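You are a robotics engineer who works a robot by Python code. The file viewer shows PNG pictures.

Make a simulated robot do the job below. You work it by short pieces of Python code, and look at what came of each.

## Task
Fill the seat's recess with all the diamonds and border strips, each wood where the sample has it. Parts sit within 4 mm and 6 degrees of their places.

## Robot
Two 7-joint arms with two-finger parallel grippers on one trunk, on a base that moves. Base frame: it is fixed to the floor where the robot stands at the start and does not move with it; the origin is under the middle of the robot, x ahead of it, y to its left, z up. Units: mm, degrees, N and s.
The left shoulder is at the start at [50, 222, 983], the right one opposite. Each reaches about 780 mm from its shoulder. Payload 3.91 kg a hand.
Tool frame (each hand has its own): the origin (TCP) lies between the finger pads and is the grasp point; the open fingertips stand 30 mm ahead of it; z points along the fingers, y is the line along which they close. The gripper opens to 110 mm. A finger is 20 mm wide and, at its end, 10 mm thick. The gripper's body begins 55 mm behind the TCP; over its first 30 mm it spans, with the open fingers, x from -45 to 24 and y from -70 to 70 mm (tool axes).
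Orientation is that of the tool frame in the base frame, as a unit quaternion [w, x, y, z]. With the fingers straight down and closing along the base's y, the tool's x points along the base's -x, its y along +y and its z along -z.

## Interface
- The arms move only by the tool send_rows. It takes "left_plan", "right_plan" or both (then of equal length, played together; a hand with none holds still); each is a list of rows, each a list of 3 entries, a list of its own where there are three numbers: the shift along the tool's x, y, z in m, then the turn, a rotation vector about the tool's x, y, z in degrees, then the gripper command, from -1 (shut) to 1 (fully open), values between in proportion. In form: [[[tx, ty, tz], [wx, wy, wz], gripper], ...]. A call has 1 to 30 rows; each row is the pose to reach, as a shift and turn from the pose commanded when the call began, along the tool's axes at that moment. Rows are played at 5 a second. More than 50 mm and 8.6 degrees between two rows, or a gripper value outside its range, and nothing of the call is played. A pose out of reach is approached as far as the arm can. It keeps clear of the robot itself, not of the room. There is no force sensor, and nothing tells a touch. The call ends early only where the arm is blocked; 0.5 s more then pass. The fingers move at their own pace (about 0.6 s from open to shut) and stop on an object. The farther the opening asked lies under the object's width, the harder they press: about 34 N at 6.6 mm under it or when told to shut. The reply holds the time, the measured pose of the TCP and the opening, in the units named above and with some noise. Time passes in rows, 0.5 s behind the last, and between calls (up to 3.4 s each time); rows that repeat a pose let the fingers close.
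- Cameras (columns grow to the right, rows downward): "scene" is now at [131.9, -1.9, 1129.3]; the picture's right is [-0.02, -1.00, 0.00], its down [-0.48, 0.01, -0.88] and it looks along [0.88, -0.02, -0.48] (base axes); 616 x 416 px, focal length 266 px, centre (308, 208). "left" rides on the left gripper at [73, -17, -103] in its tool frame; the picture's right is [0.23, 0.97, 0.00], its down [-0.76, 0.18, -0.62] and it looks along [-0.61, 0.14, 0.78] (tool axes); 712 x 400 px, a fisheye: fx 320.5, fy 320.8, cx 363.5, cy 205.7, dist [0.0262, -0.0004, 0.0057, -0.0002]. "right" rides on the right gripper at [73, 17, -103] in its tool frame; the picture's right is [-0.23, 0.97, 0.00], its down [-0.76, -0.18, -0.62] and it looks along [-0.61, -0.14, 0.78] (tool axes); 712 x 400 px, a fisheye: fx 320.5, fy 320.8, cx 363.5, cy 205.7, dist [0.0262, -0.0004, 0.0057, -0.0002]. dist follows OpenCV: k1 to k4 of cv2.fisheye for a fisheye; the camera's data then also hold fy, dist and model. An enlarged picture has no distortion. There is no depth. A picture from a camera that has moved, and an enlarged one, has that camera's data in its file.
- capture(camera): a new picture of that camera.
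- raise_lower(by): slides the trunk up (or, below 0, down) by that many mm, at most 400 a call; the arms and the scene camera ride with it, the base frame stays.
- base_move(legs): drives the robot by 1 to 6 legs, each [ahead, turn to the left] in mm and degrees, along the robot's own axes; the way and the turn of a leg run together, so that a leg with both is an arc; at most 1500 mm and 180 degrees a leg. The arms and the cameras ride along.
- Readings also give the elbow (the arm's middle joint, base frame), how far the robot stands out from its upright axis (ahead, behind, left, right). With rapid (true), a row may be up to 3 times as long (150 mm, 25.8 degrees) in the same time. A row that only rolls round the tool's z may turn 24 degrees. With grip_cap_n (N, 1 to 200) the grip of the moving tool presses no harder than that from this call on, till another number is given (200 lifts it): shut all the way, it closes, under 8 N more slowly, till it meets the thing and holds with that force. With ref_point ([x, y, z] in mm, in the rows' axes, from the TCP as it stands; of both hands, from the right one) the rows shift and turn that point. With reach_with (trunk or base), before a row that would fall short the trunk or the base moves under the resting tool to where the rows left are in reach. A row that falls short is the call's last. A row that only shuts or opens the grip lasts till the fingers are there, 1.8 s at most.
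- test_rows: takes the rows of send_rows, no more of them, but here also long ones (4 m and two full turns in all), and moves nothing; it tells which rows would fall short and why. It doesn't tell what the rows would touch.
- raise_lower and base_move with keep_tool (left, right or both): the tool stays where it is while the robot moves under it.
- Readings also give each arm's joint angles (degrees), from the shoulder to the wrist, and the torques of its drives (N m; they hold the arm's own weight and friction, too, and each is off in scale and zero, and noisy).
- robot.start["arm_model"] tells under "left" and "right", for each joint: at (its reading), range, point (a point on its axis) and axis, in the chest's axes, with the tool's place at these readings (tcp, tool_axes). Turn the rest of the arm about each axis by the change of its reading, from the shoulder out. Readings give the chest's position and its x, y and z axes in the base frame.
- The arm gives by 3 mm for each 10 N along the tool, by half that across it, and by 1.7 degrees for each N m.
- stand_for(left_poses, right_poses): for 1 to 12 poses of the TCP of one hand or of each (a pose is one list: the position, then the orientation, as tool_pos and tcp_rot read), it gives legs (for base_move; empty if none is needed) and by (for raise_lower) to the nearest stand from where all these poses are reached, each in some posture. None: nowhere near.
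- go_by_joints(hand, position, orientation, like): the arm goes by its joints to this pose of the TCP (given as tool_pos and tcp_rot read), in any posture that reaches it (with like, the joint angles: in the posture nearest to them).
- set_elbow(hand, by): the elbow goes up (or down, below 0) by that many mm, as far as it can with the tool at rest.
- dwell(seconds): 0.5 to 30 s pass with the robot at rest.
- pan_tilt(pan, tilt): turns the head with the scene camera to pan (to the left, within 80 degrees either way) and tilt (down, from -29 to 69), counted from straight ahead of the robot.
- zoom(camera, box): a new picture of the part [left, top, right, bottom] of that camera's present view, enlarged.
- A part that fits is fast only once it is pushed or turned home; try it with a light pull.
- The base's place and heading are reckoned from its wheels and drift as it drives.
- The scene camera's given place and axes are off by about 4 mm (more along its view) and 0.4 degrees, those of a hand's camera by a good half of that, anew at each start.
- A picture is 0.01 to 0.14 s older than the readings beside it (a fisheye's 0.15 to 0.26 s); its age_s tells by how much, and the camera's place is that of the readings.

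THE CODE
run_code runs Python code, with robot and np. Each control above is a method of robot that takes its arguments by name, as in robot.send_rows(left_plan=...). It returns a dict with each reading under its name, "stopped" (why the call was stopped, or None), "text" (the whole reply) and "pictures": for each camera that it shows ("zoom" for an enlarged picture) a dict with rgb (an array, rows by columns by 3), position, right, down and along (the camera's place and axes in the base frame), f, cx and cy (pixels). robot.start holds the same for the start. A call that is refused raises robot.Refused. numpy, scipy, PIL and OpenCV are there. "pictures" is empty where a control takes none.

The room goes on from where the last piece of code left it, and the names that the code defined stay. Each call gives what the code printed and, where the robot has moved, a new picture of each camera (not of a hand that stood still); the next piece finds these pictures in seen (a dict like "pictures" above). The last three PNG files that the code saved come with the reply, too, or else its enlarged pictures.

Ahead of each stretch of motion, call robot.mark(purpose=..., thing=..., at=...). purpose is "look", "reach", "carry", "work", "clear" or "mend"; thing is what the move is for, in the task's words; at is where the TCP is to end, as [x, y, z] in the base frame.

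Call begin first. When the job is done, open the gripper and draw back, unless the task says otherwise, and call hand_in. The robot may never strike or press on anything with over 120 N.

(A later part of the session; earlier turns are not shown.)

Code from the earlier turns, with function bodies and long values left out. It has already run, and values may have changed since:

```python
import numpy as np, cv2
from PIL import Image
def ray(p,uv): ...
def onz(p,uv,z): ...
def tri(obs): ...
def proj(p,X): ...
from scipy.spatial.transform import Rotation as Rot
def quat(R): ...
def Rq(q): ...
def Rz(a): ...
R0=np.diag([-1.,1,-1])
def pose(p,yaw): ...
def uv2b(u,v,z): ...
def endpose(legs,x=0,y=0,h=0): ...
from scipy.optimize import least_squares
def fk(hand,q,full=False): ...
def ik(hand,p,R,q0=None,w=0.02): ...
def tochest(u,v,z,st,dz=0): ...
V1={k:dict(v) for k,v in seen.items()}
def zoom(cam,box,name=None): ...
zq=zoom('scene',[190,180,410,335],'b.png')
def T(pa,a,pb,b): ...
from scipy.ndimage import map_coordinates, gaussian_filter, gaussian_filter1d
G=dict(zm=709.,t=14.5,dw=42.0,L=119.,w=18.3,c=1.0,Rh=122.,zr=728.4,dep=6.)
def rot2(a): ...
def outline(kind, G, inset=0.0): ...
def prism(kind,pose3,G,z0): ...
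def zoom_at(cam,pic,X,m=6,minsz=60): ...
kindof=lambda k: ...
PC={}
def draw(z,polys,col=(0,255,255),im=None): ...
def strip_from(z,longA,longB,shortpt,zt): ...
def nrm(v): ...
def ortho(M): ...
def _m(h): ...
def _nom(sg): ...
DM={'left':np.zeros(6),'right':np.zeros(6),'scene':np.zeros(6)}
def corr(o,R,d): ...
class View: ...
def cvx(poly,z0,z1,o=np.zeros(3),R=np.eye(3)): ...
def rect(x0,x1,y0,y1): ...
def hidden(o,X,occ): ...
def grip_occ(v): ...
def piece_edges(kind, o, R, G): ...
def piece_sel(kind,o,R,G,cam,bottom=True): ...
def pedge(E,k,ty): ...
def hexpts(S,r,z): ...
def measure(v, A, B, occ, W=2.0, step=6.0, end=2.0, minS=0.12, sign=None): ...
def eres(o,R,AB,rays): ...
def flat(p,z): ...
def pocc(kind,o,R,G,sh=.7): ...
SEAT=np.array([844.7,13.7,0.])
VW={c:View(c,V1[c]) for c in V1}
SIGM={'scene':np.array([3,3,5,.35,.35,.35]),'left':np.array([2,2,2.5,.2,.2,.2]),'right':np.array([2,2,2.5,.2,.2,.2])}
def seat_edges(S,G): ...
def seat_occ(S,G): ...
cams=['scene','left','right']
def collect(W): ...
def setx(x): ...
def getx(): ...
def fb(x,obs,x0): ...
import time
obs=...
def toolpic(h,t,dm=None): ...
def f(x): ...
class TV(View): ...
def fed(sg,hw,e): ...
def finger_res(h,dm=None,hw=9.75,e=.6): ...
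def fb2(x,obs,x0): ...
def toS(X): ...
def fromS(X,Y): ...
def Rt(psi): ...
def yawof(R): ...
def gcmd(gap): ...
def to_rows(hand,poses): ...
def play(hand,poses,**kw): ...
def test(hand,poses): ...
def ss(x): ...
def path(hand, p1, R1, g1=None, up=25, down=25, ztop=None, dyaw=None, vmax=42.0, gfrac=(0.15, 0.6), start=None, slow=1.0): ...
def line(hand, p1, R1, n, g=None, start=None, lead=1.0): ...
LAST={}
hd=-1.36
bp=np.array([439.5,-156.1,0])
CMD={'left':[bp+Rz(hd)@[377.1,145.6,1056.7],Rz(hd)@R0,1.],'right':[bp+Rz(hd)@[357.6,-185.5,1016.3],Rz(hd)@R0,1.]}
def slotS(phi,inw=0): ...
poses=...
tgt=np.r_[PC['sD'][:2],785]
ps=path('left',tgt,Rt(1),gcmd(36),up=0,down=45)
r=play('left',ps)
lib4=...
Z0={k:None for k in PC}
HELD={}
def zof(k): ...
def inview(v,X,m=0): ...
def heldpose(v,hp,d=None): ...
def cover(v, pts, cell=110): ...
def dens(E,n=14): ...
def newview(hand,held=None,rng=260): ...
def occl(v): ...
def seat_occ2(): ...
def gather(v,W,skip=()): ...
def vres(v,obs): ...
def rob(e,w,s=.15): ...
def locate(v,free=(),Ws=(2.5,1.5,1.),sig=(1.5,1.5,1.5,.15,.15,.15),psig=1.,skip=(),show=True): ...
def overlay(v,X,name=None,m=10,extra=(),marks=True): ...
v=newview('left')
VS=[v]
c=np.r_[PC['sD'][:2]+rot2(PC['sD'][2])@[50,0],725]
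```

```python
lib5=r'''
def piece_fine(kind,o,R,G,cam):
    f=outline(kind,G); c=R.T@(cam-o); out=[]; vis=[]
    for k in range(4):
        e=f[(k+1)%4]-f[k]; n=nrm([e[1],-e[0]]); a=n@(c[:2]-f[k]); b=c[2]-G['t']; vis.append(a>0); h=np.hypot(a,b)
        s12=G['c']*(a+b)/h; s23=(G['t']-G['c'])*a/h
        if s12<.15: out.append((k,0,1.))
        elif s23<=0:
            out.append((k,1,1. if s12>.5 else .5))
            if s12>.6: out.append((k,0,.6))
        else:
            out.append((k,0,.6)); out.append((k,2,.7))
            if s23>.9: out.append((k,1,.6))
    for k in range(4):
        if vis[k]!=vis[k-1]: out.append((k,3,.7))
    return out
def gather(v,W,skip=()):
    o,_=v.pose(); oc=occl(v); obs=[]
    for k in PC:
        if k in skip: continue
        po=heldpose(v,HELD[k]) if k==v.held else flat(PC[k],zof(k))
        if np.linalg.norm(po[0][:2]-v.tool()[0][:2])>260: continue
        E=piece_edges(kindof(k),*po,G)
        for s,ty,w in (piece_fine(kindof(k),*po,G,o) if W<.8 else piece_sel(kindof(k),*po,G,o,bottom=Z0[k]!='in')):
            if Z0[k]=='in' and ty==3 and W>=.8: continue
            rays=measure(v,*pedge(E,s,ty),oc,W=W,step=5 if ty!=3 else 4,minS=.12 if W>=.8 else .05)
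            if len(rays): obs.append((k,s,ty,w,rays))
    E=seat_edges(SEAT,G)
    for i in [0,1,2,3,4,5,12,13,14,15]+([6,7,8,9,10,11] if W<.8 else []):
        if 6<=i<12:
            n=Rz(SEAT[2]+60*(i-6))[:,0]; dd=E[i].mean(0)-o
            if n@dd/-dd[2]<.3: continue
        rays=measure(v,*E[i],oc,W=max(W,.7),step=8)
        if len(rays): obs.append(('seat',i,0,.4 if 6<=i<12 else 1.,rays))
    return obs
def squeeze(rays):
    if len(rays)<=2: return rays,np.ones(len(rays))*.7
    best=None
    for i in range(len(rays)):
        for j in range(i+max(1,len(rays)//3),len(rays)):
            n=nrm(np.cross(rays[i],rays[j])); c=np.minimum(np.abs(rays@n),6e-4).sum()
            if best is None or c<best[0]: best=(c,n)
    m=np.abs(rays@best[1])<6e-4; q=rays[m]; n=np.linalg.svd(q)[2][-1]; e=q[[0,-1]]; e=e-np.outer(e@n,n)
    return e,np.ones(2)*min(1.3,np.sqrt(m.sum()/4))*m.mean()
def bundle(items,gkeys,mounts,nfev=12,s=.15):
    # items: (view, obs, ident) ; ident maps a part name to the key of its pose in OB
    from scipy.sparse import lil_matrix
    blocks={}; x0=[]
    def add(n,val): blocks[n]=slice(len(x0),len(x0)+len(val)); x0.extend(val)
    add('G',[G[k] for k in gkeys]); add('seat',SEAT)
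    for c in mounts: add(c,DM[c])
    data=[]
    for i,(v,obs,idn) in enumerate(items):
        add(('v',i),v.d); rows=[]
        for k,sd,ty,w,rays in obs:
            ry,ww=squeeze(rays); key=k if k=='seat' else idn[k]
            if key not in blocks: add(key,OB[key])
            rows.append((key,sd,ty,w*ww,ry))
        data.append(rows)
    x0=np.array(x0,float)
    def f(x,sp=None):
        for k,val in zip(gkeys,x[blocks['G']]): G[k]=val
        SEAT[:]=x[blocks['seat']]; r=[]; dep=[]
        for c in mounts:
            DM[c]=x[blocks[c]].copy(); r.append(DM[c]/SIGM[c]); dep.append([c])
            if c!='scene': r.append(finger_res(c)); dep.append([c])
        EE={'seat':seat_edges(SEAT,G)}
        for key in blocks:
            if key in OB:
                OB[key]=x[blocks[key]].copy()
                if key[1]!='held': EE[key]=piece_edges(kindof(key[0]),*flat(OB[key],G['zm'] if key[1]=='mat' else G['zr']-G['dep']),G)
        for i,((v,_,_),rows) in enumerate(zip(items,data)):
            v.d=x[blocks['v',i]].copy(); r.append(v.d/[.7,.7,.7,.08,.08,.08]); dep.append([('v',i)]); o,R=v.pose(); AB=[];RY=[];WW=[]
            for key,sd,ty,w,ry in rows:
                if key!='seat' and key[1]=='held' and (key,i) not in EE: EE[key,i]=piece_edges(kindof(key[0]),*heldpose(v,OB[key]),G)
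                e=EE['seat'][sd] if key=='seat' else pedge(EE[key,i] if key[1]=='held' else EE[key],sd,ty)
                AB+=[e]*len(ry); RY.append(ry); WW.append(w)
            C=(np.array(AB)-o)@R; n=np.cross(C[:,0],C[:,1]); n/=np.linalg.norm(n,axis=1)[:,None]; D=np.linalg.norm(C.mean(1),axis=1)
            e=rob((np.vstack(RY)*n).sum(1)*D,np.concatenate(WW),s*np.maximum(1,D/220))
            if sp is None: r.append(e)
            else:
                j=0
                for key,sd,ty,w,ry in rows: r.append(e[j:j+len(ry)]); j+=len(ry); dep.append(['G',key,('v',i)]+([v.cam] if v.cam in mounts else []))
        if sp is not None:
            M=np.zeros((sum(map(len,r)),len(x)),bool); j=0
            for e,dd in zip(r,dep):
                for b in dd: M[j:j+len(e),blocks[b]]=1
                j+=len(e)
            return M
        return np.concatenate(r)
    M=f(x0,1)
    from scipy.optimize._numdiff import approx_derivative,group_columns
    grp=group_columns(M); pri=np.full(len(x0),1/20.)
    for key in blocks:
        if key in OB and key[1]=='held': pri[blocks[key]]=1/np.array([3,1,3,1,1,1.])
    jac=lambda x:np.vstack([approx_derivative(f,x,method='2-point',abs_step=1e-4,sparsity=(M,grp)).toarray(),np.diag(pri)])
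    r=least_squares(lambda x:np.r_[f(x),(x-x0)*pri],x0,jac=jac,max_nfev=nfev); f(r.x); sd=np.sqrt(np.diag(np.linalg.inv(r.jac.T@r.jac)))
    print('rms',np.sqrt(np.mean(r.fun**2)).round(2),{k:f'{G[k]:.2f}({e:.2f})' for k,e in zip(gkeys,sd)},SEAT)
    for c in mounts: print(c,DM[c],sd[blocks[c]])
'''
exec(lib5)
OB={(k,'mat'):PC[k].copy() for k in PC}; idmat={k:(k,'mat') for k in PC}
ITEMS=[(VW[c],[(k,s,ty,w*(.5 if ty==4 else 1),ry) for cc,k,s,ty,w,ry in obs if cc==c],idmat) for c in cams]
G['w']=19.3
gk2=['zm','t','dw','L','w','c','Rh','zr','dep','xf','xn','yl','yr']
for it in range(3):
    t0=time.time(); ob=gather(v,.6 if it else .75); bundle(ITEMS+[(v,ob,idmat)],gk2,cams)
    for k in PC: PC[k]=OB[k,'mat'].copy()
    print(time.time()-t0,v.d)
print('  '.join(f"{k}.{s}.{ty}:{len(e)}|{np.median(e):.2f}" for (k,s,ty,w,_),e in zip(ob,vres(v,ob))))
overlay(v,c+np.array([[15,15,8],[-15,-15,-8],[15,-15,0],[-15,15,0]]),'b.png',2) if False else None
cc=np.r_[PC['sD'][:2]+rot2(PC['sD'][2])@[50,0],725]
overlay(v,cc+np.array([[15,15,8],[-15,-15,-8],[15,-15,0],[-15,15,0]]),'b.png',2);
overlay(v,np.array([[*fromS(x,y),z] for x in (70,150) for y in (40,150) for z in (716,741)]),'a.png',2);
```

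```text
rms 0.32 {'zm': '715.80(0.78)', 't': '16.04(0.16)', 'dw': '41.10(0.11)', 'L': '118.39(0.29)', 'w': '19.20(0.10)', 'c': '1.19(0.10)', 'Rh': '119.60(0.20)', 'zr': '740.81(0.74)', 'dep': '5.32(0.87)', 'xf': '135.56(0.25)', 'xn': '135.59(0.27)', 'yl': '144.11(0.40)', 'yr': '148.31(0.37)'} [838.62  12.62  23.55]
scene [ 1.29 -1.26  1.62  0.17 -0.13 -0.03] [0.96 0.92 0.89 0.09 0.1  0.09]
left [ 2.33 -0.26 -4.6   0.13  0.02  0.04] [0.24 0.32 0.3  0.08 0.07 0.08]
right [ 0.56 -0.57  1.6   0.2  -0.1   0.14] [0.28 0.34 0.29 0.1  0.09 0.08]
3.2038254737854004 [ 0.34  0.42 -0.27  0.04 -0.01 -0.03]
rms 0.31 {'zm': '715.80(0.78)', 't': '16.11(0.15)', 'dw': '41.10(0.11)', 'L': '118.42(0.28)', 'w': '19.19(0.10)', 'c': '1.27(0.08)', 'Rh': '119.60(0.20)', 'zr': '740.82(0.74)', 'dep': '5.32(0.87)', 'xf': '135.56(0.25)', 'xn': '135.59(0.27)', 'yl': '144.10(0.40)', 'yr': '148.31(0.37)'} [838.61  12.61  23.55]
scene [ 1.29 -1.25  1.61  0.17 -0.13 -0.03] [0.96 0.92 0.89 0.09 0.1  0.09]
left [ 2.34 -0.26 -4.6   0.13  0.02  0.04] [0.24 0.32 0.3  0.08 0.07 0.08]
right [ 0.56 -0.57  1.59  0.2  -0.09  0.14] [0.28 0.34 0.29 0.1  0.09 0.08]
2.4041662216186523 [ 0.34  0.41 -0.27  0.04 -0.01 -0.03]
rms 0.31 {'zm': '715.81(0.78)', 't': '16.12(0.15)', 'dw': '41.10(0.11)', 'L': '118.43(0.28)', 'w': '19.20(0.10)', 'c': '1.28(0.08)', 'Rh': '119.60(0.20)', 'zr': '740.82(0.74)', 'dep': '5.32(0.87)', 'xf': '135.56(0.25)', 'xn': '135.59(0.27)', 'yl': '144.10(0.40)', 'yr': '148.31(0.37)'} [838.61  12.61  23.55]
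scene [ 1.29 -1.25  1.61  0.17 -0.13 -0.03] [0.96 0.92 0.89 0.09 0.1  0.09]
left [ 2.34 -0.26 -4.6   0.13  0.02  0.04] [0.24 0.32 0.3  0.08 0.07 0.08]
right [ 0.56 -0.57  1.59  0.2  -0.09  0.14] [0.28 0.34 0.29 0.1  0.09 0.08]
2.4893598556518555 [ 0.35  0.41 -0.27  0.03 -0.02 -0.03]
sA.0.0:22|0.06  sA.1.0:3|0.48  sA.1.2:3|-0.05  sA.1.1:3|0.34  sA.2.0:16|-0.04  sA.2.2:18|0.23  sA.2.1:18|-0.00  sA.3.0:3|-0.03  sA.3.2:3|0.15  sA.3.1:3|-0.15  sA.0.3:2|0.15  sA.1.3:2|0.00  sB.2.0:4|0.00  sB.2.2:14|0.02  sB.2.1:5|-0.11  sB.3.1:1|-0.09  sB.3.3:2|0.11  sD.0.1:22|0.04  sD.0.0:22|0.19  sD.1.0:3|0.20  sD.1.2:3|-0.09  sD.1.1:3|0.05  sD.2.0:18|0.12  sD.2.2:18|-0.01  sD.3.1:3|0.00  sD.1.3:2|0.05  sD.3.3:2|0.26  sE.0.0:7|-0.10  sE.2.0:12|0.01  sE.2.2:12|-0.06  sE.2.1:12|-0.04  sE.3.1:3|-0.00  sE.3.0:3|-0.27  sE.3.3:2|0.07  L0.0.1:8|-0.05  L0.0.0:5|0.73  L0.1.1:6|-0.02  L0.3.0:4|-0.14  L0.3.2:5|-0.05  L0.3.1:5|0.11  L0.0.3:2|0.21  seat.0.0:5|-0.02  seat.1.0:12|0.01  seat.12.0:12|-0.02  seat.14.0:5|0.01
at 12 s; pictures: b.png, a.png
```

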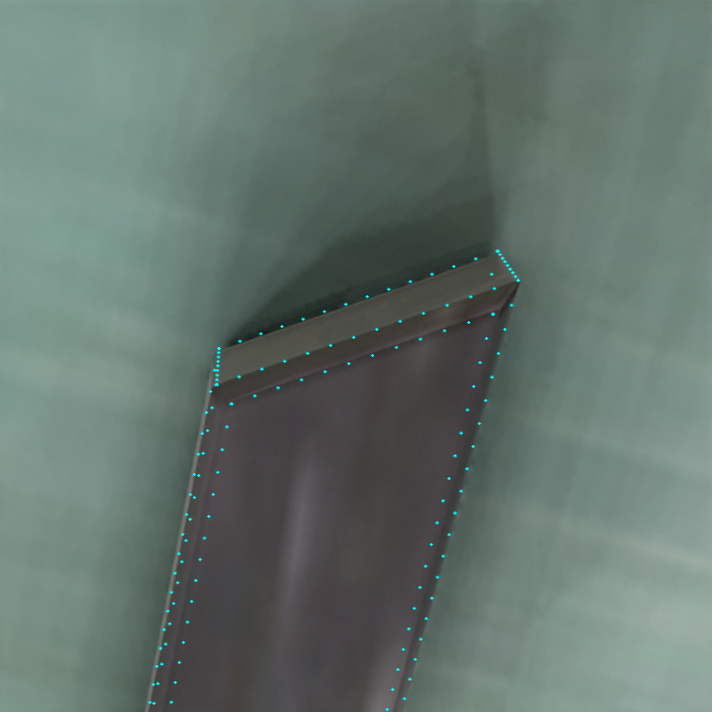

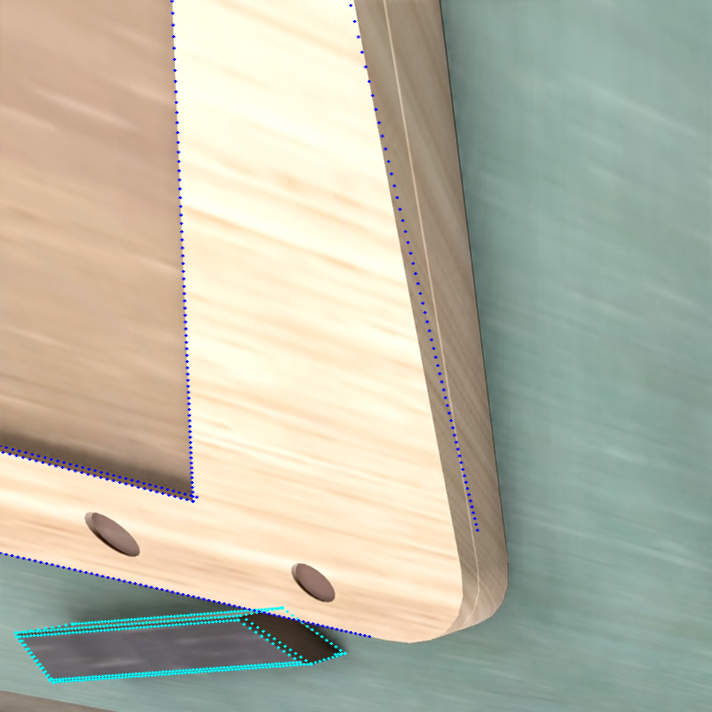

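```python
def seat_edges(S,G):
    top=hexpts(S,G['Rh'],G['zr']); bot=hexpts(S,G['Rh'],G['zr']-G['dep']); E=[]
    for i in range(6): E.append(top[[i-1,i]])
    for i in range(6): E.append(bot[[i-1,i]])
    R=Rz(S[2]); o=np.array([S[0],S[1],G['zr']]); xf,xn,y,k=G['xf'],G['xn'],G['yl'],G['ks']
    for a,b in [((xf,-90),(xf,90)),((-xn,-100),(-xn,100)),((-90,y+k),(90,y-k)),((-90,-y-k),(90,-y+k))]: E.append(np.array([[*a,0],[*b,0]])@R.T+o)
    return np.array(E)
sp=VW['scene'].cp(zq)
pts=np.array([toS(onz(sp,uv,G['zr'])) for uv in [(121,90),(32,305),(491,90),(570,300)]]); print(pts)
k=-(np.abs(pts[[0,2],1]).mean()-np.abs(pts[[1,3],1]).mean())/(pts[[0,2],0].mean()-pts[[1,3],0].mean()); G['ks']=90*k; G['yl']=np.abs(pts[:,1]).mean()+k*pts[:,0].mean(); G['yr']=G['yl']=float(G['yl']); print(G['ks'],G['yl'])
def seat_occ2():
    o=np.array([SEAT[0],SEAT[1],0]); a=G['Rh']*np.cos(np.pi/6); y=G['yl']-1; k=G['ks']*1.5
    return [cvx(np.array([[-G['xn']+1,-y-k],[G['xf']-1,-y+k],[G['xf']-1,y-k],[-G['xn']+1,y+k]]),G['zm'],G['zr']-G['dep']-.5,o,Rz(SEAT[2]))]+[cvx(rect(a+.7,a+28,-75,75),G['zm'],G['zr']-.7,o,Rz(SEAT[2]+60*i)) for i in range(6)]
gk2=['zm','t','dw','L','w','c','Rh','zr','dep','xf','xn','yl','ks']
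for W in (3,1.5):
    ob0=collect(1.5)
    ITEMS=[]
    for c in cams:
        o=[(k,s,ty,w*(.4 if ty==4 else 1),ry) for cc,k,s,ty,w,ry in ob0 if cc==c and not (k=='seat' and s>=14)]
        for s in (14,15):
            ry=measure(VW[c],*seat_edges(SEAT,G)[s],grip_occ(VW[c]),W=W,step=15)
            if len(ry): o.append(('seat',s,0,1.,ry))
        ITEMS.append((VW[c],o,idmat))
    ob=gather(v,.6); bundle(ITEMS+[(v,ob,idmat)],gk2,cams)
    for k in PC: PC[k]=OB[k,'mat'].copy()
ITEMS.append((v,ob,idmat))
print('  '.join(f"{k}.{s}.{ty}:{len(e)}|{np.median(e):.2f}" for (k,s,ty,w,_),e in zip(ob,vres(v,ob))))
o,R=v.tool(); print(o-v.cmd[0],Rot.from_matrix(R@v.cmd[1].T).as_rotvec(degrees=True),PC['sD'])
```

```text
[[  86.11  139.04  740.82]
 [ -92.97  152.88  740.82]
 [  82.3  -140.58  740.82]
 [ -93.83 -153.88  740.82]]
6.878499469784824 146.24546652473248
rms 0.27 {'zm': '715.87(0.78)', 't': '16.10(0.15)', 'dw': '41.10(0.11)', 'L': '118.40(0.28)', 'w': '19.20(0.10)', 'c': '1.27(0.08)', 'Rh': '119.58(0.20)', 'zr': '740.88(0.73)', 'dep': '5.37(0.95)', 'xf': '135.54(0.25)', 'xn': '135.57(0.27)', 'yl': '145.48(0.25)', 'ks': '8.69(0.10)'} [838.56  12.63  23.54]
scene [ 1.2  -1.31  1.61  0.17 -0.12 -0.03] [0.95 0.91 0.89 0.09 0.1  0.09]
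left [ 2.36 -0.25 -4.6   0.13  0.01  0.04] [0.24 0.32 0.3  0.08 0.07 0.08]
right [ 0.54 -0.52  1.6   0.22 -0.09  0.15] [0.28 0.33 0.29 0.09 0.09 0.08]
rms 0.27 {'zm': '715.87(0.78)', 't': '16.10(0.15)', 'dw': '41.09(0.11)', 'L': '118.40(0.28)', 'w': '19.20(0.10)', 'c': '1.28(0.08)', 'Rh': '119.58(0.20)', 'zr': '740.89(0.73)', 'dep': '5.40(0.88)', 'xf': '135.54(0.25)', 'xn': '135.57(0.27)', 'yl': '145.48(0.24)', 'ks': '8.69(0.09)'} [838.56  12.63  23.54]
scene [ 1.2  -1.3   1.61  0.17 -0.12 -0.03] [0.94 0.91 0.89 0.09 0.1  0.09]
left [ 2.36 -0.25 -4.6   0.13  0.01  0.04] [0.23 0.32 0.29 0.08 0.07 0.08]
right [ 0.54 -0.52  1.6   0.22 -0.09  0.15] [0.28 0.33 0.29 0.09 0.09 0.08]
sA.0.0:21|0.05  sA.1.0:3|0.47  sA.1.2:3|-0.05  sA.1.1:3|0.34  sA.2.0:16|-0.11  sA.2.2:18|0.24  sA.2.1:18|-0.01  sA.3.0:3|-0.03  sA.3.2:3|0.15  sA.3.1:3|-0.14  sA.0.3:2|0.15  sA.1.3:2|0.00  sB.2.0:4|-0.00  sB.2.2:14|0.03  sB.2.1:5|-0.11  sB.3.1:1|-0.09  sB.3.3:2|0.11  sD.0.1:22|0.03  sD.0.0:21|-0.05  sD.1.0:3|0.19  sD.1.2:3|-0.09  sD.1.1:3|0.05  sD.2.0:18|0.11  sD.2.2:18|-0.02  sD.3.1:3|0.00  sD.1.3:2|0.05  sD.3.3:2|0.26  sE.0.0:7|-0.12  sE.2.0:12|0.01  sE.2.2:12|-0.05  sE.2.1:12|-0.04  sE.3.1:3|0.00  sE.3.0:3|-0.27  sE.3.3:2|0.07  L0.0.1:8|-0.05  L0.0.0:5|0.72  L0.1.1:6|-0.03  L0.3.0:4|-0.14  L0.3.2:5|-0.05  L0.3.1:5|0.11  L0.0.3:2|0.20  seat.0.0:5|-0.02  seat.1.0:12|0.01  seat.12.0:12|-0.02  seat.14.0:10|0.00
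[0.55 1.57 2.43] [ 0.   -0.14 -0.05] [856.33 307.34 204.57]
at 12 s; pictures: none, as the robot has not moved
```

```python
def verr(v):
    o,R=v.tool(); return o-v.cmd[0],Rot.from_matrix(R@v.cmd[1].T).as_rotvec(degrees=True)
OFF={'left':verr(v)[0]}
def grasp_pose(k,psi0,depth,hand):
    th=PC[k][2]-SEAT[2]
    cands=[th+180*i for i in range(-3,4)] if k[0]=='s' else [th+a+180*i for a in (-30,30) for i in range(-3,4)]
    psi=min(cands,key=lambda a:abs(a-psi0))
    return np.r_[PC[k][:2],G['zm']+G['t']-depth+30]-OFF[hand],Rt(psi),psi
p,R,psi=grasp_pose('sD',1,7,'left'); print(p,psi)
robot.mark(purpose='reach',thing='border strip (first, for the far left side)',at=p.tolist())
ps=line('left',p,R,4,lead=.6); ps+=[(p,R,ps[-1][2]),(p,R,-1.)]
r=play('left',ps,grip_cap_n=20)
def set_held(k,psi,depth):
    # part pose in the tool frame, as expected from the grasp
    HELD[k]=np.array([0,0,30-depth+G['t'],0,0,PC[k][2]-SEAT[2]-psi]); HELD[k][5]=(HELD[k][5]+180)%360-180; Z0[k]='held'
set_held('sD',psi,7)
v=newview('left','sD'); locate(v,Ws=(2.5,1.2,.6))
o,R=heldpose(v,HELD['sD']); print(o,PC['sD'])
overlay(v,piece_edges('s',o,R,G).reshape(-1,3),'a.png');
```

```text
[855.78 305.77 752.54] 1.0301740525148375
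t 14.3 n 6 stopped None pos [855.2 306.  753.2] err [-0.58  0.23  0.66] rot err [ 0.02 -0.11 -0.22] gap 18.9 q [  86.   73. -115.   85.  -88.   62. -143.] chest [439.2, -154.4, 1092.5]
view d [ 1.89 -1.31  1.37 -0.09  0.01 -0.08] tool-cmd [ 1.24  1.12 -0.91] [ 0.03 -0.18 -0.07]
sA.0.0:18|0.04  sA.1.2:3|-0.18  sA.2.0:14|0.01  sA.2.2:18|0.31  sA.2.1:18|0.07  sA.3.0:3|-0.07  sA.3.2:3|0.09  sA.3.1:3|-0.13  sA.0.3:2|0.15  sD.0.1:13|-0.03  sD.0.0:13|0.35  sD.1.0:3|0.06  sD.1.2:3|-0.09  sD.1.1:3|0.00  sD.2.0:7|0.20  sD.2.2:7|-0.01  sD.1.3:2|-0.03  sE.2.2:3|0.10  L0.0.1:8|-0.01  L0.0.0:6|0.64  L0.1.1:7|0.03  L0.3.0:5|-0.08  L0.3.2:5|-0.06  L0.3.1:5|0.16  L0.0.3:2|0.18  seat.12.0:6|0.02  seat.14.0:7|0.00
 held [   0.23   -0.1    38.56   -0.18    0.03 -180.89]
[856.97 306.73 713.07] [856.33 307.34 204.57]
at 14 s; pictures: scene, left, a.png
```

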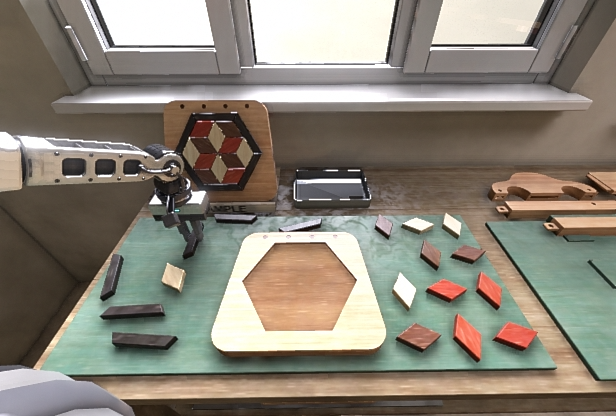

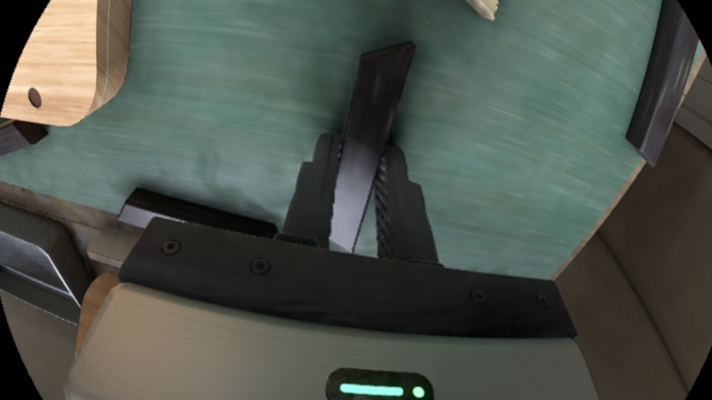

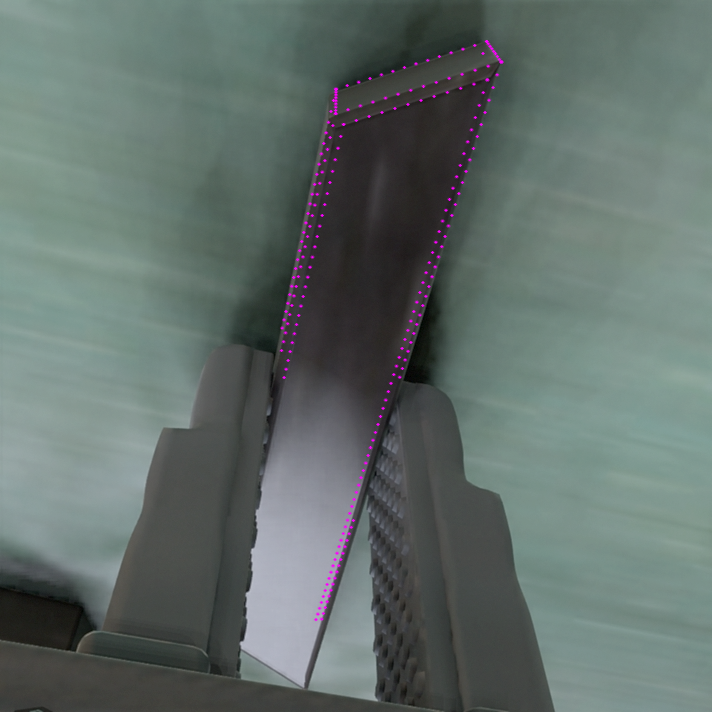

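```python
def grip_occ(v):
    if v.cam=='scene': return []
    o,R=v.tool(); g=v.gap/2+.45; oc=[cvx(rect(-45,25,-80,80),-90,-54,o,R)]
    for s in (1,-1):
        for hw,th,z0,z1 in ((11,11.5,0,30.5),(11.5,17,-55,9),(14,24,-55,-25)):
            a,b=sorted([s*(g+(0 if th<20 else 2)),s*(g+th)]); oc.append(cvx(rect(-hw,hw,a,b),z0,z1,o,R))
    return oc
v=newview('left','sD'); v.d[:]=[0.3,0.4,-.3,0,0,0]; locate(v,Ws=(1.5,.75,.6),sig=(.7,.7,.7,.08,.08,.08))
for (k,s,ty,w,_),e in zip(v.obs,vres(v,v.obs)):
    if k=='sD': print(s,ty,e)
o,R=heldpose(v,HELD['sD']); print(o,PC['sD'])
E=piece_edges('s',o,R,G)
overlay(v,E[1].reshape(-1,3),'a.png',5); overlay(v,E[3].reshape(-1,3),'b.png',25); overlay(v,E.reshape(-1,3),'c.png',5);
```

```text
view d [ 1.88 -1.3   1.34 -0.1   0.   -0.07] tool-cmd [ 1.26  1.12 -0.87] [ 0.04 -0.2  -0.07]
sA.0.0:18|0.05  sA.1.2:3|-0.22  sA.2.0:16|0.02  sA.2.2:18|0.30  sA.2.1:18|0.06  sA.3.0:3|-0.03  sA.3.2:3|0.13  sA.3.1:3|-0.09  sA.0.3:2|0.20  sD.0.1:21|-0.02  sD.0.0:14|0.35  sD.1.0:3|0.06  sD.1.2:3|-0.07  sD.1.1:3|0.01  sD.2.0:9|0.04  sD.2.2:8|0.04  sD.1.3:2|-0.01  sE.2.2:15|0.06  sE.3.3:2|0.05  L0.0.1:8|-0.00  L0.0.0:5|0.64  L0.1.1:7|0.01  L0.3.0:4|-0.06  L0.3.2:5|-0.03  L0.3.1:5|0.18  L0.0.3:2|0.21  seat.12.0:6|0.04  seat.14.0:7|0.02
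 held [   0.24   -0.04   38.18   -0.09   -0.14 -180.85]
0 1 [ 0.06  0.   -0.07 -0.14 -0.22 -0.3  -0.39 -0.48  0.16  0.08  0.01 -0.04  0.3   0.56  0.5   0.43  0.02 -0.02 -0.09 -0.18 -0.27]
0 0 [ 0.54  0.46  0.39  0.3   0.23  0.25  0.22 -0.25  0.7   0.13  0.03  0.6   0.5   0.41]
1 0 [ 0.13  0.06 -0.01]
1 2 [ 0.02 -0.07 -0.16]
1 1 [ 0.1   0.01 -0.08]
2 0 [ 0.66  0.42  0.34  0.25  0.04 -0.16 -0.2  -0.24 -0.3 ]
2 2 [ 0.07 -0.   -0.09 -0.18 -0.26  0.32  0.23  0.15]
1 3 [-0.02  0.  ]
[856.97 306.78 713.49] [856.33 307.34 204.57]
at 14 s; pictures: a.png, b.png, c.png
```

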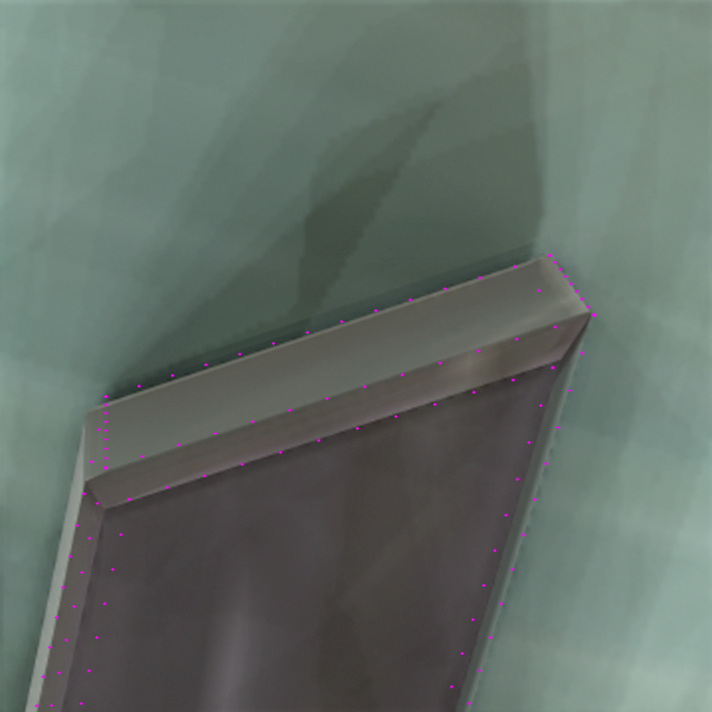

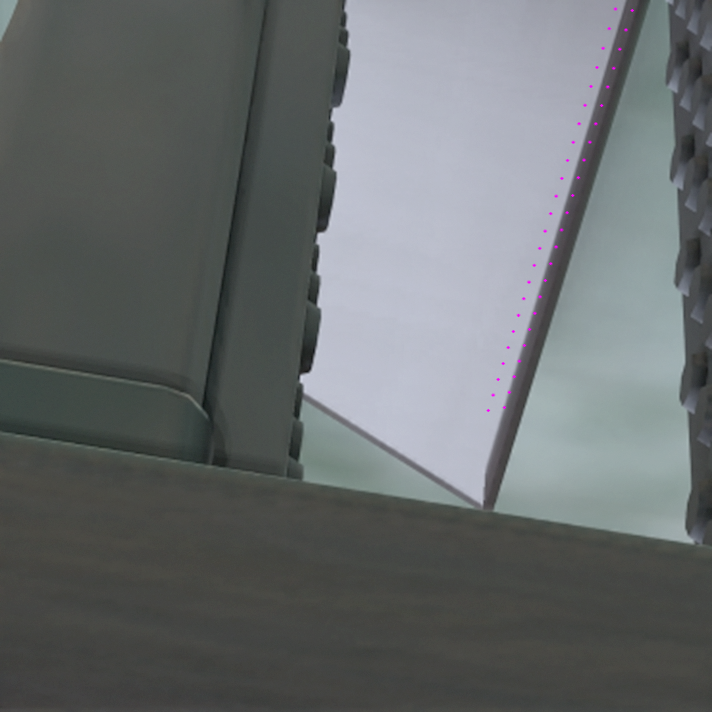

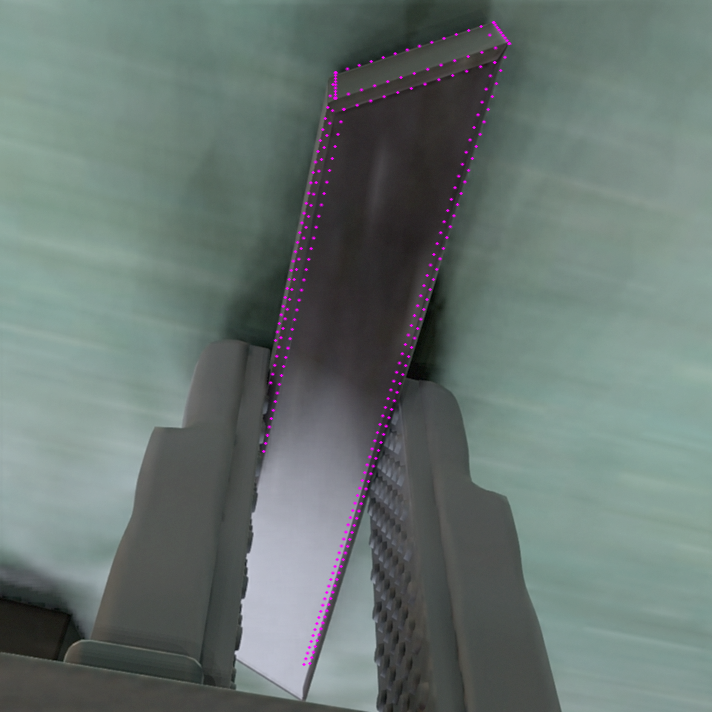

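```python
for h,uvs in (('left',[(160,218),(360,256),(550,279)]),('right',[(160,279),(360,260),(560,221)])):
    print([onz(toolpic(h,V1[h]),uv,-55) for uv in uvs])
lib6=r'''
SG=np.arange(-4,4.001,.05)
def profile(v,X,o,R,W):
    C=(X-o)@R
    if C[:,2].min()<10: return None
    best=None; D=np.linalg.norm(C,axis=1).mean(); xy=C[:,:2]/C[:,2:]
    d=xy[-1]-xy[0]
    if np.linalg.norm(d)*C[:,2].mean()<.5: return None
    n3=nrm(np.cross(C[0],C[-1])); Q=C[None]+np.array([-W,W])[:,None,None]*n3; q=(Q[...,:2]/Q[...,2:]).reshape(-1,2)
    for z in v.tiles:
        uv=q*z['f']+[z['cx'],z['cy']]; h,w=z['rgb'].shape[:2]; m=min(uv.min(),w-uv[:,0].max(),h-uv[:,1].max())
        if m>2 and (best is None or z['f']>best['f']): best=z
    if best is None: return None
    z=best; Cc=C[0]+np.outer(np.linspace(0,1,16),C[-1]-C[0]); Q=Cc[:,None]+SG[None,:,None]*n3; uv=Q[...,:2]/Q[...,2:]*z['f']+[z['cx']+PXO,z['cy']+PXO]
    pr=np.stack([map_coordinates(z['sm'][...,c],[uv[...,1],uv[...,0]],order=1,mode='nearest').mean(0) for c in range(3)],1)
    g=np.linalg.norm(gaussian_filter1d(pr,1.3,axis=0,order=1),axis=1)/.05
    return n3,g,C.mean(0)
PXO=0.
def objpose(v,k,p=None,d=None):
    if k==v.held: return heldpose(v,HELD[k] if p is None else p,d)
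    return flat(PC[k] if p is None else p,zof(k))
def samples(v,only=None,W=2.5,skip=(),step=4.):
    o,R=v.pose(); oc=occl(v); out=[]; todo=[]
    for k in PC:
        if k in skip or (only and k not in only): continue
        po=objpose(v,k)
        if np.linalg.norm(po[0][:2]-v.tool()[0][:2])>260: continue
        E=piece_edges(kindof(k),*po,G)
        for s,ty,w in piece_fine(kindof(k),*po,G,o): todo.append((k,s,ty,w,E[s,ty]))
    if not only or 'seat' in only:
        E=seat_edges(SEAT,G)
        for i in range(16):
            if 6<=i<12:
                n=Rz(SEAT[2]+60*(i-6))[:,0]; dd=E[i].mean(0)-o
                if n@dd/-dd[2]<.3: continue
            todo.append(('seat',i,0,.4 if 6<=i<12 else 1.,E[i]))
    for k,s,ty,w,(A,B) in todo:
        Ln=np.linalg.norm(B-A); st=step*(2 if k=='seat' else 1); ts=np.linspace(1.5,Ln-1.5,max(1,int((Ln-3)/st))+1)/Ln
        XX=A+(ts[:-1,None]+np.linspace(0,1,5)[None]*(ts[1]-ts[0]))[...,None]*(B-A); hid=(hidden(o,XX.reshape(-1,3),oc)|~inview(v,XX.reshape(-1,3),1)).reshape(-1,5).any(1)
        for X,t0 in zip(XX[~hid],((ts[:-1]+ts[1:])/2)[~hid]):
            pr=profile(v,X,o,R,W)
            if pr is not None: out.append(dict(k=k,s=s,ty=ty,w=w*(1.6 if ty==3 or (kindof(k)=='s' and k!='seat' and s in (1,3)) else 1),t=t0,n=pr[0],g=pr[1],C=pr[2]))
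    return out
def offsets(v,sm):
    o,R=v.pose(); EE={'seat':seat_edges(SEAT,G)[:,None]}
    for k in set(a['k'] for a in sm)-{'seat'}: EE[k]=piece_edges(kindof(k),*objpose(v,k),G)
    AB=np.array([EE[a['k']][a['s'],a['ty']] for a in sm]); t=np.array([a['t'] for a in sm])[:,None]; C=(AB[:,0]*(1-t)+AB[:,1]*t-o)@R
    return (C*np.array([a['n'] for a in sm])).sum(1)
RNG=np.random.default_rng(0)
def search(v,sm,get,put,sig,pw=1.,N=3000):
    x0=np.array(get(),float); sig=np.array(sig,float); s0=offsets(v,sm); J=[]
    for i in range(len(x0)):
        x=x0.copy(); x[i]+=.01; put(x); J.append((offsets(v,sm)-s0)/.01)
    put(x0); J=np.array(J); g=np.array([a['g'] for a in sm]); w=np.array([a['w'] for a in sm])
    loc=np.maximum(np.median(g,axis=1,keepdims=True)*2,.5); g=g/(g+loc*2.5); ar=np.arange(len(sm))
    g=g-gaussian_filter1d(g,14,axis=1)*.6
    def sc(X,gs):
        ix=np.clip(np.rint((s0+X@J+4)/.05).astype(int),0,len(SG)-1); return (gs[ar,ix]*w).sum(1)-pw*.25*((X/sig)**2).sum(1)
    Lc=np.linalg.cholesky(np.linalg.inv(J@J.T/len(sm)+np.diag(.02/sig**2)))
    X=RNG.normal(size=(N*4,len(x0)))*sig; X[0]=0
    for smo,stp in ((4,.3),(3,.22),(2,.15),(1.5,.1),(1,.07),(.5,.04),(.5,.02),(.5,.01)):
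        gs=gaussian_filter1d(g,smo,axis=1); i=np.argsort(-sc(X,gs))[:max(5,int(N*stp/4))]; B=X[i]
        X=np.vstack([B,B[RNG.integers(len(B),size=N)]+RNG.normal(size=(N,len(x0)))@Lc.T*stp/np.sqrt(len(x0))*1.5])
    s=sc(X,gs); put(x0+X[np.argmax(s)]); return s.max()/w.sum()
def to_obs(v,sm,W=.35):
    s0=offsets(v,sm); D={}
    for a,s in zip(sm,s0):
        g=a['g']; i=np.where((np.abs(SG-s)<W)&(g>=np.roll(g,1))&(g>np.roll(g,-1))&(g>max(.4,1.5*np.median(g))))[0]; i=i[(i>0)&(i<len(SG)-1)]
        if not len(i): continue
        i=i[np.argmax(g[i])]; ds=.5*(g[i-1]-g[i+1])/(g[i-1]-2*g[i]+g[i+1])
        D.setdefault((a['k'],a['s'],a['ty'],a['w']),[]).append(nrm(a['C']+a['n']*(SG[i]+.05*ds)))
    return [(*k,np.array(r)) for k,r in D.items()]
def locate(v,free=(),sig=(.9,.9,.9,.1,.1,.1),psig=(.7,.7,.6),hsig=(1.2,.15,1.2,.3,.3,.2),skip=(),show=True,detail=False):
    h=v.held; P0={k:PC[k].copy() for k in free}; H0=HELD[h].copy() if h else None; qq={}
    def setd(x): v.d=np.array(x)
    fixed=[k for k in PC if k not in free and k!=h]+['seat']
    for rep in range(2):
        sm=samples(v,fixed,skip=skip)
        if sm: qq['view']=search(v,sm,lambda:v.d,setd,np.array(sig)*(1 if rep==0 else .5))
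    for k in list(free)+([h] if h else []):
        D=HELD if k==h else PC
        for rep in range(2):
            sm=samples(v,[k])
            if sm: qq[k]=search(v,sm,lambda:D[k],lambda x:D.__setitem__(k,np.array(x)),np.array(hsig if k==h else psig)*(1 if rep==0 else .5))
    sm=samples(v,W=1.,skip=skip)
    for it in range(2):
        obs=to_obs(v,sm)
        def f(x):
            v.d=x[:6].copy(); r=[x[:6]/sig]
            for i,k in enumerate(free): PC[k]=x[6+3*i:9+3*i].copy(); r.append((PC[k]-P0[k])/psig)
            if h: HELD[h]=x[-6:].copy(); r.append((HELD[h]-H0)/hsig)
            return np.concatenate(r+[rob(e,o[3]/np.sqrt(max(1,len(e)/5)),.1) for e,o in zip(vres(v,obs),obs)])
        r=least_squares(f,np.concatenate([v.d]+[PC[k] for k in free]+([HELD[h]] if h else [])),max_nfev=25); f(r.x)
    v.obs=obs; v.sd=np.sqrt(np.diag(np.linalg.inv(r.jac.T@r.jac))); v.err=verr(v)
    if show:
        print('view d',v.d,'sd',v.sd[:6],'tool-cmd',*v.err,{k:round(float(q),2) for k,q in qq.items()})
        if detail: print('  '.join(f"{k}.{s}.{ty}:{len(e)}|{np.median(e):.2f}" for (k,s,ty,w,_),e in zip(obs,vres(v,obs))))
        for k in free: print(' moved',k,PC[k]-P0[k])
        if h: print(' held',HELD[h],'sd',v.sd[-6:])
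'''
exec(lib6)
def grip_occ(v):
    if v.cam=='scene': return []
    o,R=v.tool(); g=v.gap/2+.45; oc=[cvx(rect(-45,BX,-80,80),-90,-55,o,R)]
    for s in (1,-1):
        for hw,th,z0,z1 in ((11,11.5,0,30.5),(11.5,17,-55,9),(14,24,-55,-25)):
            a,b=sorted([s*(g+(0 if th<20 else 2)),s*(g+th)]); oc.append(cvx(rect(-hw,hw,a,b),z0,z1,o,R))
    return oc
BX=24.
set_held('sD',psi,7); v.d[:]=0; t0=time.time(); locate(v,detail=True); print(time.time()-t0)
o,R=heldpose(v,HELD['sD']); print(o,PC['sD']); E=piece_edges('s',o,R,G)
overlay(v,E[1].reshape(-1,3),'a.png',5); overlay(v,E[3].reshape(-1,3),'b.png',25);
```

```text
[array([ 21.9 , -53.42, -55.  ]), array([ 21.84,  -3.51, -55.  ]), array([ 22.38,  53.55, -55.  ])]
[array([ 24.55, -50.89, -55.  ]), array([ 22.24,   4.82, -55.  ]), array([ 22.53,  49.85, -55.  ])]
view d [ 1.9  -1.33  1.34 -0.1   0.   -0.08] sd [0.15 0.11 0.07 0.05 0.03 0.01] tool-cmd [ 1.23  1.11 -0.89] [ 0.04 -0.19 -0.07] {'view': 0.4, 'sD': 0.4}
sA.0.0:17|0.04  sA.2.0:10|0.05  sA.2.2:19|0.29  sA.2.1:18|0.04  sA.3.0:4|-0.06  sA.3.2:4|0.09  sA.3.1:4|-0.12  sA.0.3:2|0.16  sD.0.1:27|0.14  sD.0.0:21|-0.12  sD.1.0:4|0.07  sD.1.2:4|-0.04  sD.1.1:4|-0.00  sD.2.0:11|0.02  sD.2.2:9|0.30  sD.3.1:1|0.02  sD.1.3:2|-0.09  sE.2.2:19|0.09  sE.2.1:6|0.04  sE.3.3:2|0.06  L0.0.1:1|0.03  L0.3.0:1|-0.09  L0.3.2:1|-0.03  L0.3.1:2|0.18  L0.0.3:2|0.18  seat.12.0:4|0.04  seat.14.0:2|-0.00
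 held [   0.21    0.14   36.4    -0.08   -0.45 -180.06] sd [0.09 0.07 0.26 0.24 0.18 0.09]
2.4684042930603027
[856.88 306.95 715.25] [856.33 307.34 204.57]
at 14 s; pictures: a.png, b.png
```

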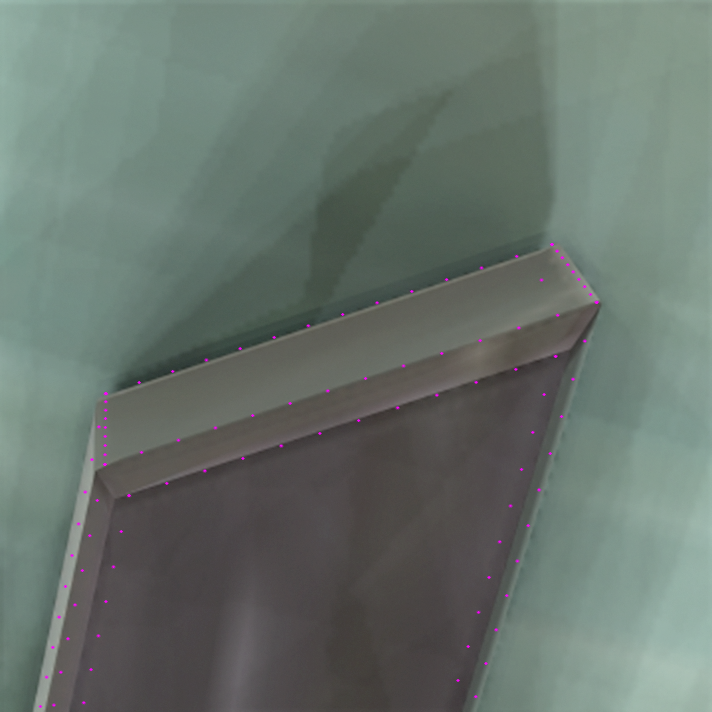

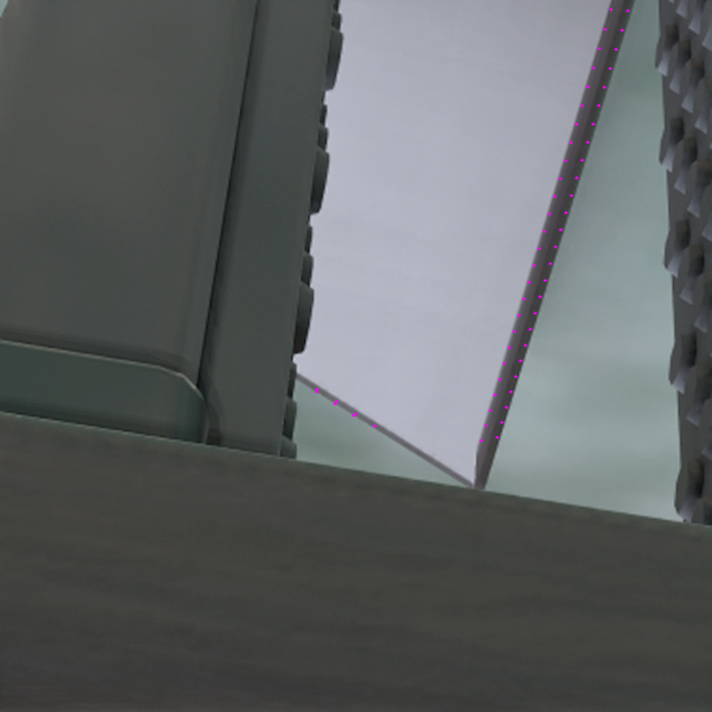

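```python
PXO=-.5; BX=22.8
exec(lib5.split('def squeeze')[1].join(['def squeeze','']).replace("r.append(v.d/[.7,.7,.7,.08,.08,.08])","r.append(v.d/getattr(v,'sig',[.7,.7,.7,.08,.08,.08]))"))
VS[0].sig=[2,2,4,.2,.2,.2]
G['w']=19.45; G['c']=1.15
def item(v):
    idn={}
    for k in PC:
        if k==v.held: idn[k]=(k,'held',id(v)); OB[idn[k]]=HELD[k].copy()
        elif Z0[k] is None: idn[k]=(k,'mat')
        else: idn[k]=(k,'in',EPOCH.get(k,0)); OB.setdefault(idn[k],PC[k].copy())
    return (v,v.obs,idn)
EPOCH={}
def sync():
    for k in PC:
        if Z0[k] is None: PC[k]=OB[k,'mat'].copy()
        elif Z0[k]=='in' and (k,'in',EPOCH.get(k,0)) in OB: PC[k]=OB[k,'in',EPOCH.get(k,0)].copy()
v.sig=[.7,.7,.7,.08,.08,.08]
for it in range(2):
    locate(v,show=False); I=item(v); bundle(ITEMS+[I],gk2,cams); sync(); HELD['sD']=OB[I[2]['sD']].copy()
    print(v.d,VS[0].d,verr(v),HELD['sD'])
locate(v,detail=True)
o,R=heldpose(v,HELD['sD']); print(o); E=piece_edges('s',o,R,G)
overlay(v,E[1].reshape(-1,3),'a.png',5); overlay(v,E[3].reshape(-1,3),'b.png',25);
```

```text
rms 0.29 {'zm': '717.52(0.74)', 't': '16.08(0.12)', 'dw': '40.97(0.10)', 'L': '118.03(0.26)', 'w': '19.26(0.09)', 'c': '1.26(0.06)', 'Rh': '119.24(0.19)', 'zr': '742.51(0.69)', 'dep': '5.40(0.88)', 'xf': '135.20(0.24)', 'xn': '135.19(0.26)', 'yl': '145.06(0.23)', 'ks': '8.67(0.09)'} [838.74  12.18  23.48]
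scene [ 1.28 -2.16  1.88  0.18 -0.08  0.01] [0.94 0.91 0.89 0.09 0.1  0.09]
left [ 2.44 -0.47 -4.53  0.07 -0.02  0.06] [0.24 0.31 0.29 0.08 0.08 0.07]
right [ 0.64 -0.46  1.53  0.21 -0.12  0.19] [0.27 0.32 0.28 0.09 0.09 0.08]
[ 0.5  -0.49  0.18 -0.   -0.01 -0.05] [-0.91  1.27 -1.31  0.14 -0.04 -0.02] (array([ 1.9 , -0.17,  0.42]), array([-0.02, -0.11, -0.1 ])) [   0.4     0.06   35.91    0.07   -0.49 -180.  ]
rms 0.28 {'zm': '717.53(0.73)', 't': '16.08(0.12)', 'dw': '40.97(0.10)', 'L': '118.03(0.26)', 'w': '19.26(0.09)', 'c': '1.27(0.05)', 'Rh': '119.24(0.19)', 'zr': '742.52(0.69)', 'dep': '5.40(0.88)', 'xf': '135.19(0.24)', 'xn': '135.19(0.26)', 'yl': '145.05(0.23)', 'ks': '8.68(0.09)'} [838.74  12.18  23.48]
scene [ 1.28 -2.17  1.89  0.18 -0.08  0.01] [0.94 0.91 0.89 0.09 0.1  0.09]
left [ 2.45 -0.47 -4.54  0.07 -0.02  0.06] [0.24 0.31 0.29 0.08 0.08 0.07]
right [ 0.64 -0.46  1.53  0.21 -0.12  0.19] [0.27 0.32 0.28 0.09 0.09 0.08]
[ 0.48 -0.49  0.16 -0.   -0.02 -0.05] [-0.93  1.28 -1.31  0.14 -0.04 -0.02] (array([ 1.91, -0.19,  0.43]), array([-0.02, -0.12, -0.1 ])) [   0.36    0.06   36.02    0.24   -0.61 -180.02]
view d [ 0.6  -0.56  0.14 -0.02 -0.04 -0.06] sd [0.15 0.09 0.05 0.04 0.03 0.01] tool-cmd [ 1.85 -0.16  0.44] [-0.03 -0.15 -0.11] {'view': 0.41, 'sD': 0.41}
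sA.0.0:17|0.02  sA.2.0:10|-0.00  sA.2.2:20|0.19  sA.2.1:18|-0.03  sA.3.0:4|-0.05  sA.3.2:4|0.09  sA.3.1:4|-0.11  sA.0.3:2|0.16  sD.0.1:27|0.05  sD.0.0:22|-0.22  sD.1.0:4|0.06  sD.1.2:4|-0.05  sD.1.1:4|-0.01  sD.2.0:12|0.00  sD.2.2:9|0.18  sD.3.1:2|-0.03  sD.1.3:2|-0.12  sE.2.0:8|0.08  sE.2.2:19|0.01  sE.2.1:16|0.00  sE.3.1:1|-0.01  sE.3.3:2|0.10  L0.0.1:1|0.02  L0.3.0:1|0.26  L0.3.2:2|-0.15  L0.3.1:2|0.07  L0.0.3:2|0.04  seat.12.0:4|0.03  seat.14.0:2|-0.01
 held [   0.33    0.12   36.12    0.23   -0.7  -180.05] sd [0.09 0.06 0.23 0.24 0.18 0.08]
[857.37 305.56 716.85]
at 14 s; pictures: a.png, b.png
```

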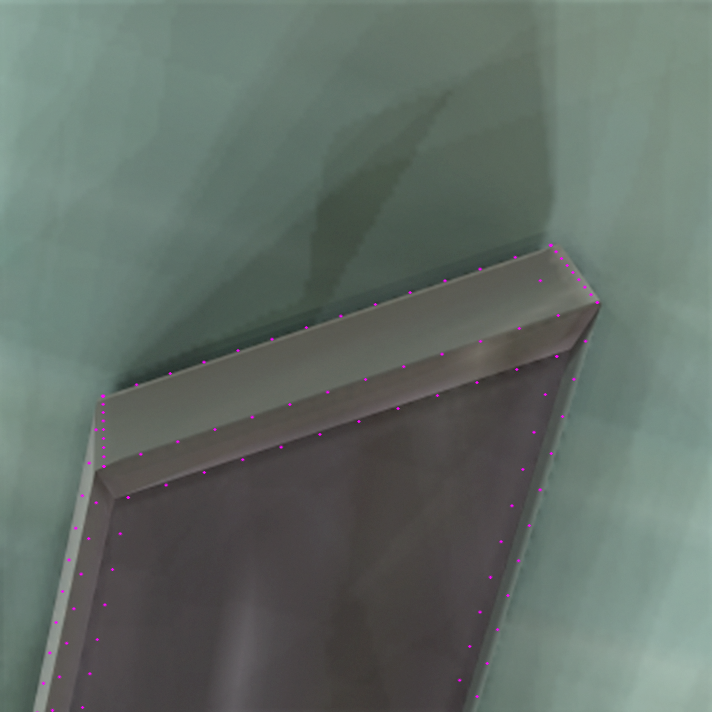

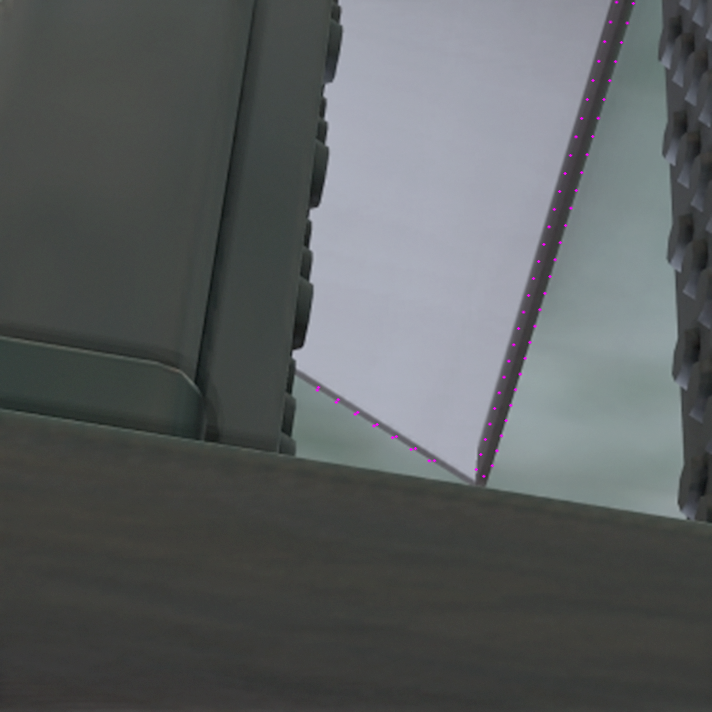

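```python
ITEMS.append(item(v))
OFF['left']=np.array([1.2,0.2,0.5]); YOFF={'left':-.1,'right':0.}
def tool_for(k,pose3,zb,hand,off=None,yoff=None):
    hp=HELD[k]; R=Rz(pose3[2]-hp[5])@R0; p=np.r_[pose3[:2],zb]-R@hp[:3]
    return p-(OFF[hand] if off is None else off),Rz(-(YOFF[hand] if yoff is None else yoff))@R
def strip_slot(phi,inw=0.,al=0.):
    a=G['Rh']*np.cos(np.pi/6)-G['w']/2; return np.r_[fromS(*(rot2(phi)@[a-inw,al])),SEAT[2]+phi+90]
def settle(ps,n=2): return ps+[ps[-1]]*n
p,R=tool_for('sD',strip_slot(60,1.5),G['zr']+6,'left'); print(p,yawof(R)-SEAT[2])
robot.mark(purpose='carry',thing='border strip to the far left side of the recess',at=p.tolist())
ps=settle(path('left',p,R,ztop=802)); print(test('left',ps)); r=play('left',ps)
v=newview('left','sD'); locate(v,detail=True,hsig=(.5,.15,.7,.3,.3,.2))
def report(v,slot):
    o,R=heldpose(v,HELD[v.held]); d=rot2(-slot[2])@(o[:2]-slot[:2]); a=(np.degrees(np.arctan2(R[1,0],R[0,0]))-slot[2]+90)%180-90
    print('part vs slot (part axes)',d,'angle %.2f'%a,'bottom above floor %.2f'%(o[2]-G['zr']+G['dep']),'tilt',np.degrees(R[:2,2]))
report(v,strip_slot(60))
E=piece_edges('s',*heldpose(v,HELD['sD']),G); overlay(v,E.reshape(-1,3),'a.png',15); overlay(v,E[1].reshape(-1,3),'b.png',25);
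```

```text
[848.33 103.37 784.15] -29.848116230630637
every row is in reach
t 16.8 n 12 stopped None pos [849.3 104.7 784.3] err [0.97 1.33 0.15] rot err [0.12 0.11 0.3 ] gap 18.9 q [  88.   58. -111.  108.  -98.   69. -133.] chest [439.4, -155.6, 1093.7]
view d [ 0.76 -0.34  0.69 -0.12 -0.06 -0.1 ] sd [0.08 0.1  0.06 0.02 0.02 0.01] tool-cmd [ 2.13  0.64 -0.16] [ 0.06 -0.01  0.4 ] {'view': 0.42, 'sD': 0.47}
sD.0.1:21|-0.01  sD.0.0:27|-0.04  sD.1.0:4|-0.32  sD.1.2:4|-0.15  sD.1.1:4|0.03  sD.2.0:12|0.20  sD.2.2:10|-0.25  sD.3.1:2|-0.00  sD.1.3:2|-0.05  sE.0.0:10|0.01  sE.1.1:4|-0.00  sE.1.0:4|-0.31  sE.2.0:16|0.03  sE.2.2:21|0.03  sE.2.1:18|-0.05  sE.2.3:2|-0.02  L0.0.0:10|0.02  L0.1.1:4|0.07  L0.2.1:7|0.01  L0.3.2:11|0.04  L0.0.3:2|0.03  seat.2.0:2|0.02  seat.4.0:12|-0.04  seat.5.0:5|-0.02  seat.10.0:1|-0.26  seat.14.0:12|0.02  seat.15.0:8|0.29
 held [   0.36    0.28   36.32    0.05   -0.76 -180.2 ] sd [0.1  0.07 0.25 0.26 0.21 0.07]
part vs slot (part axes) [-0.85  0.76] angle 0.35 bottom above floor 10.55 tilt [-0.77  0.07]
at 17 s; pictures: scene, left, a.png, b.png
```

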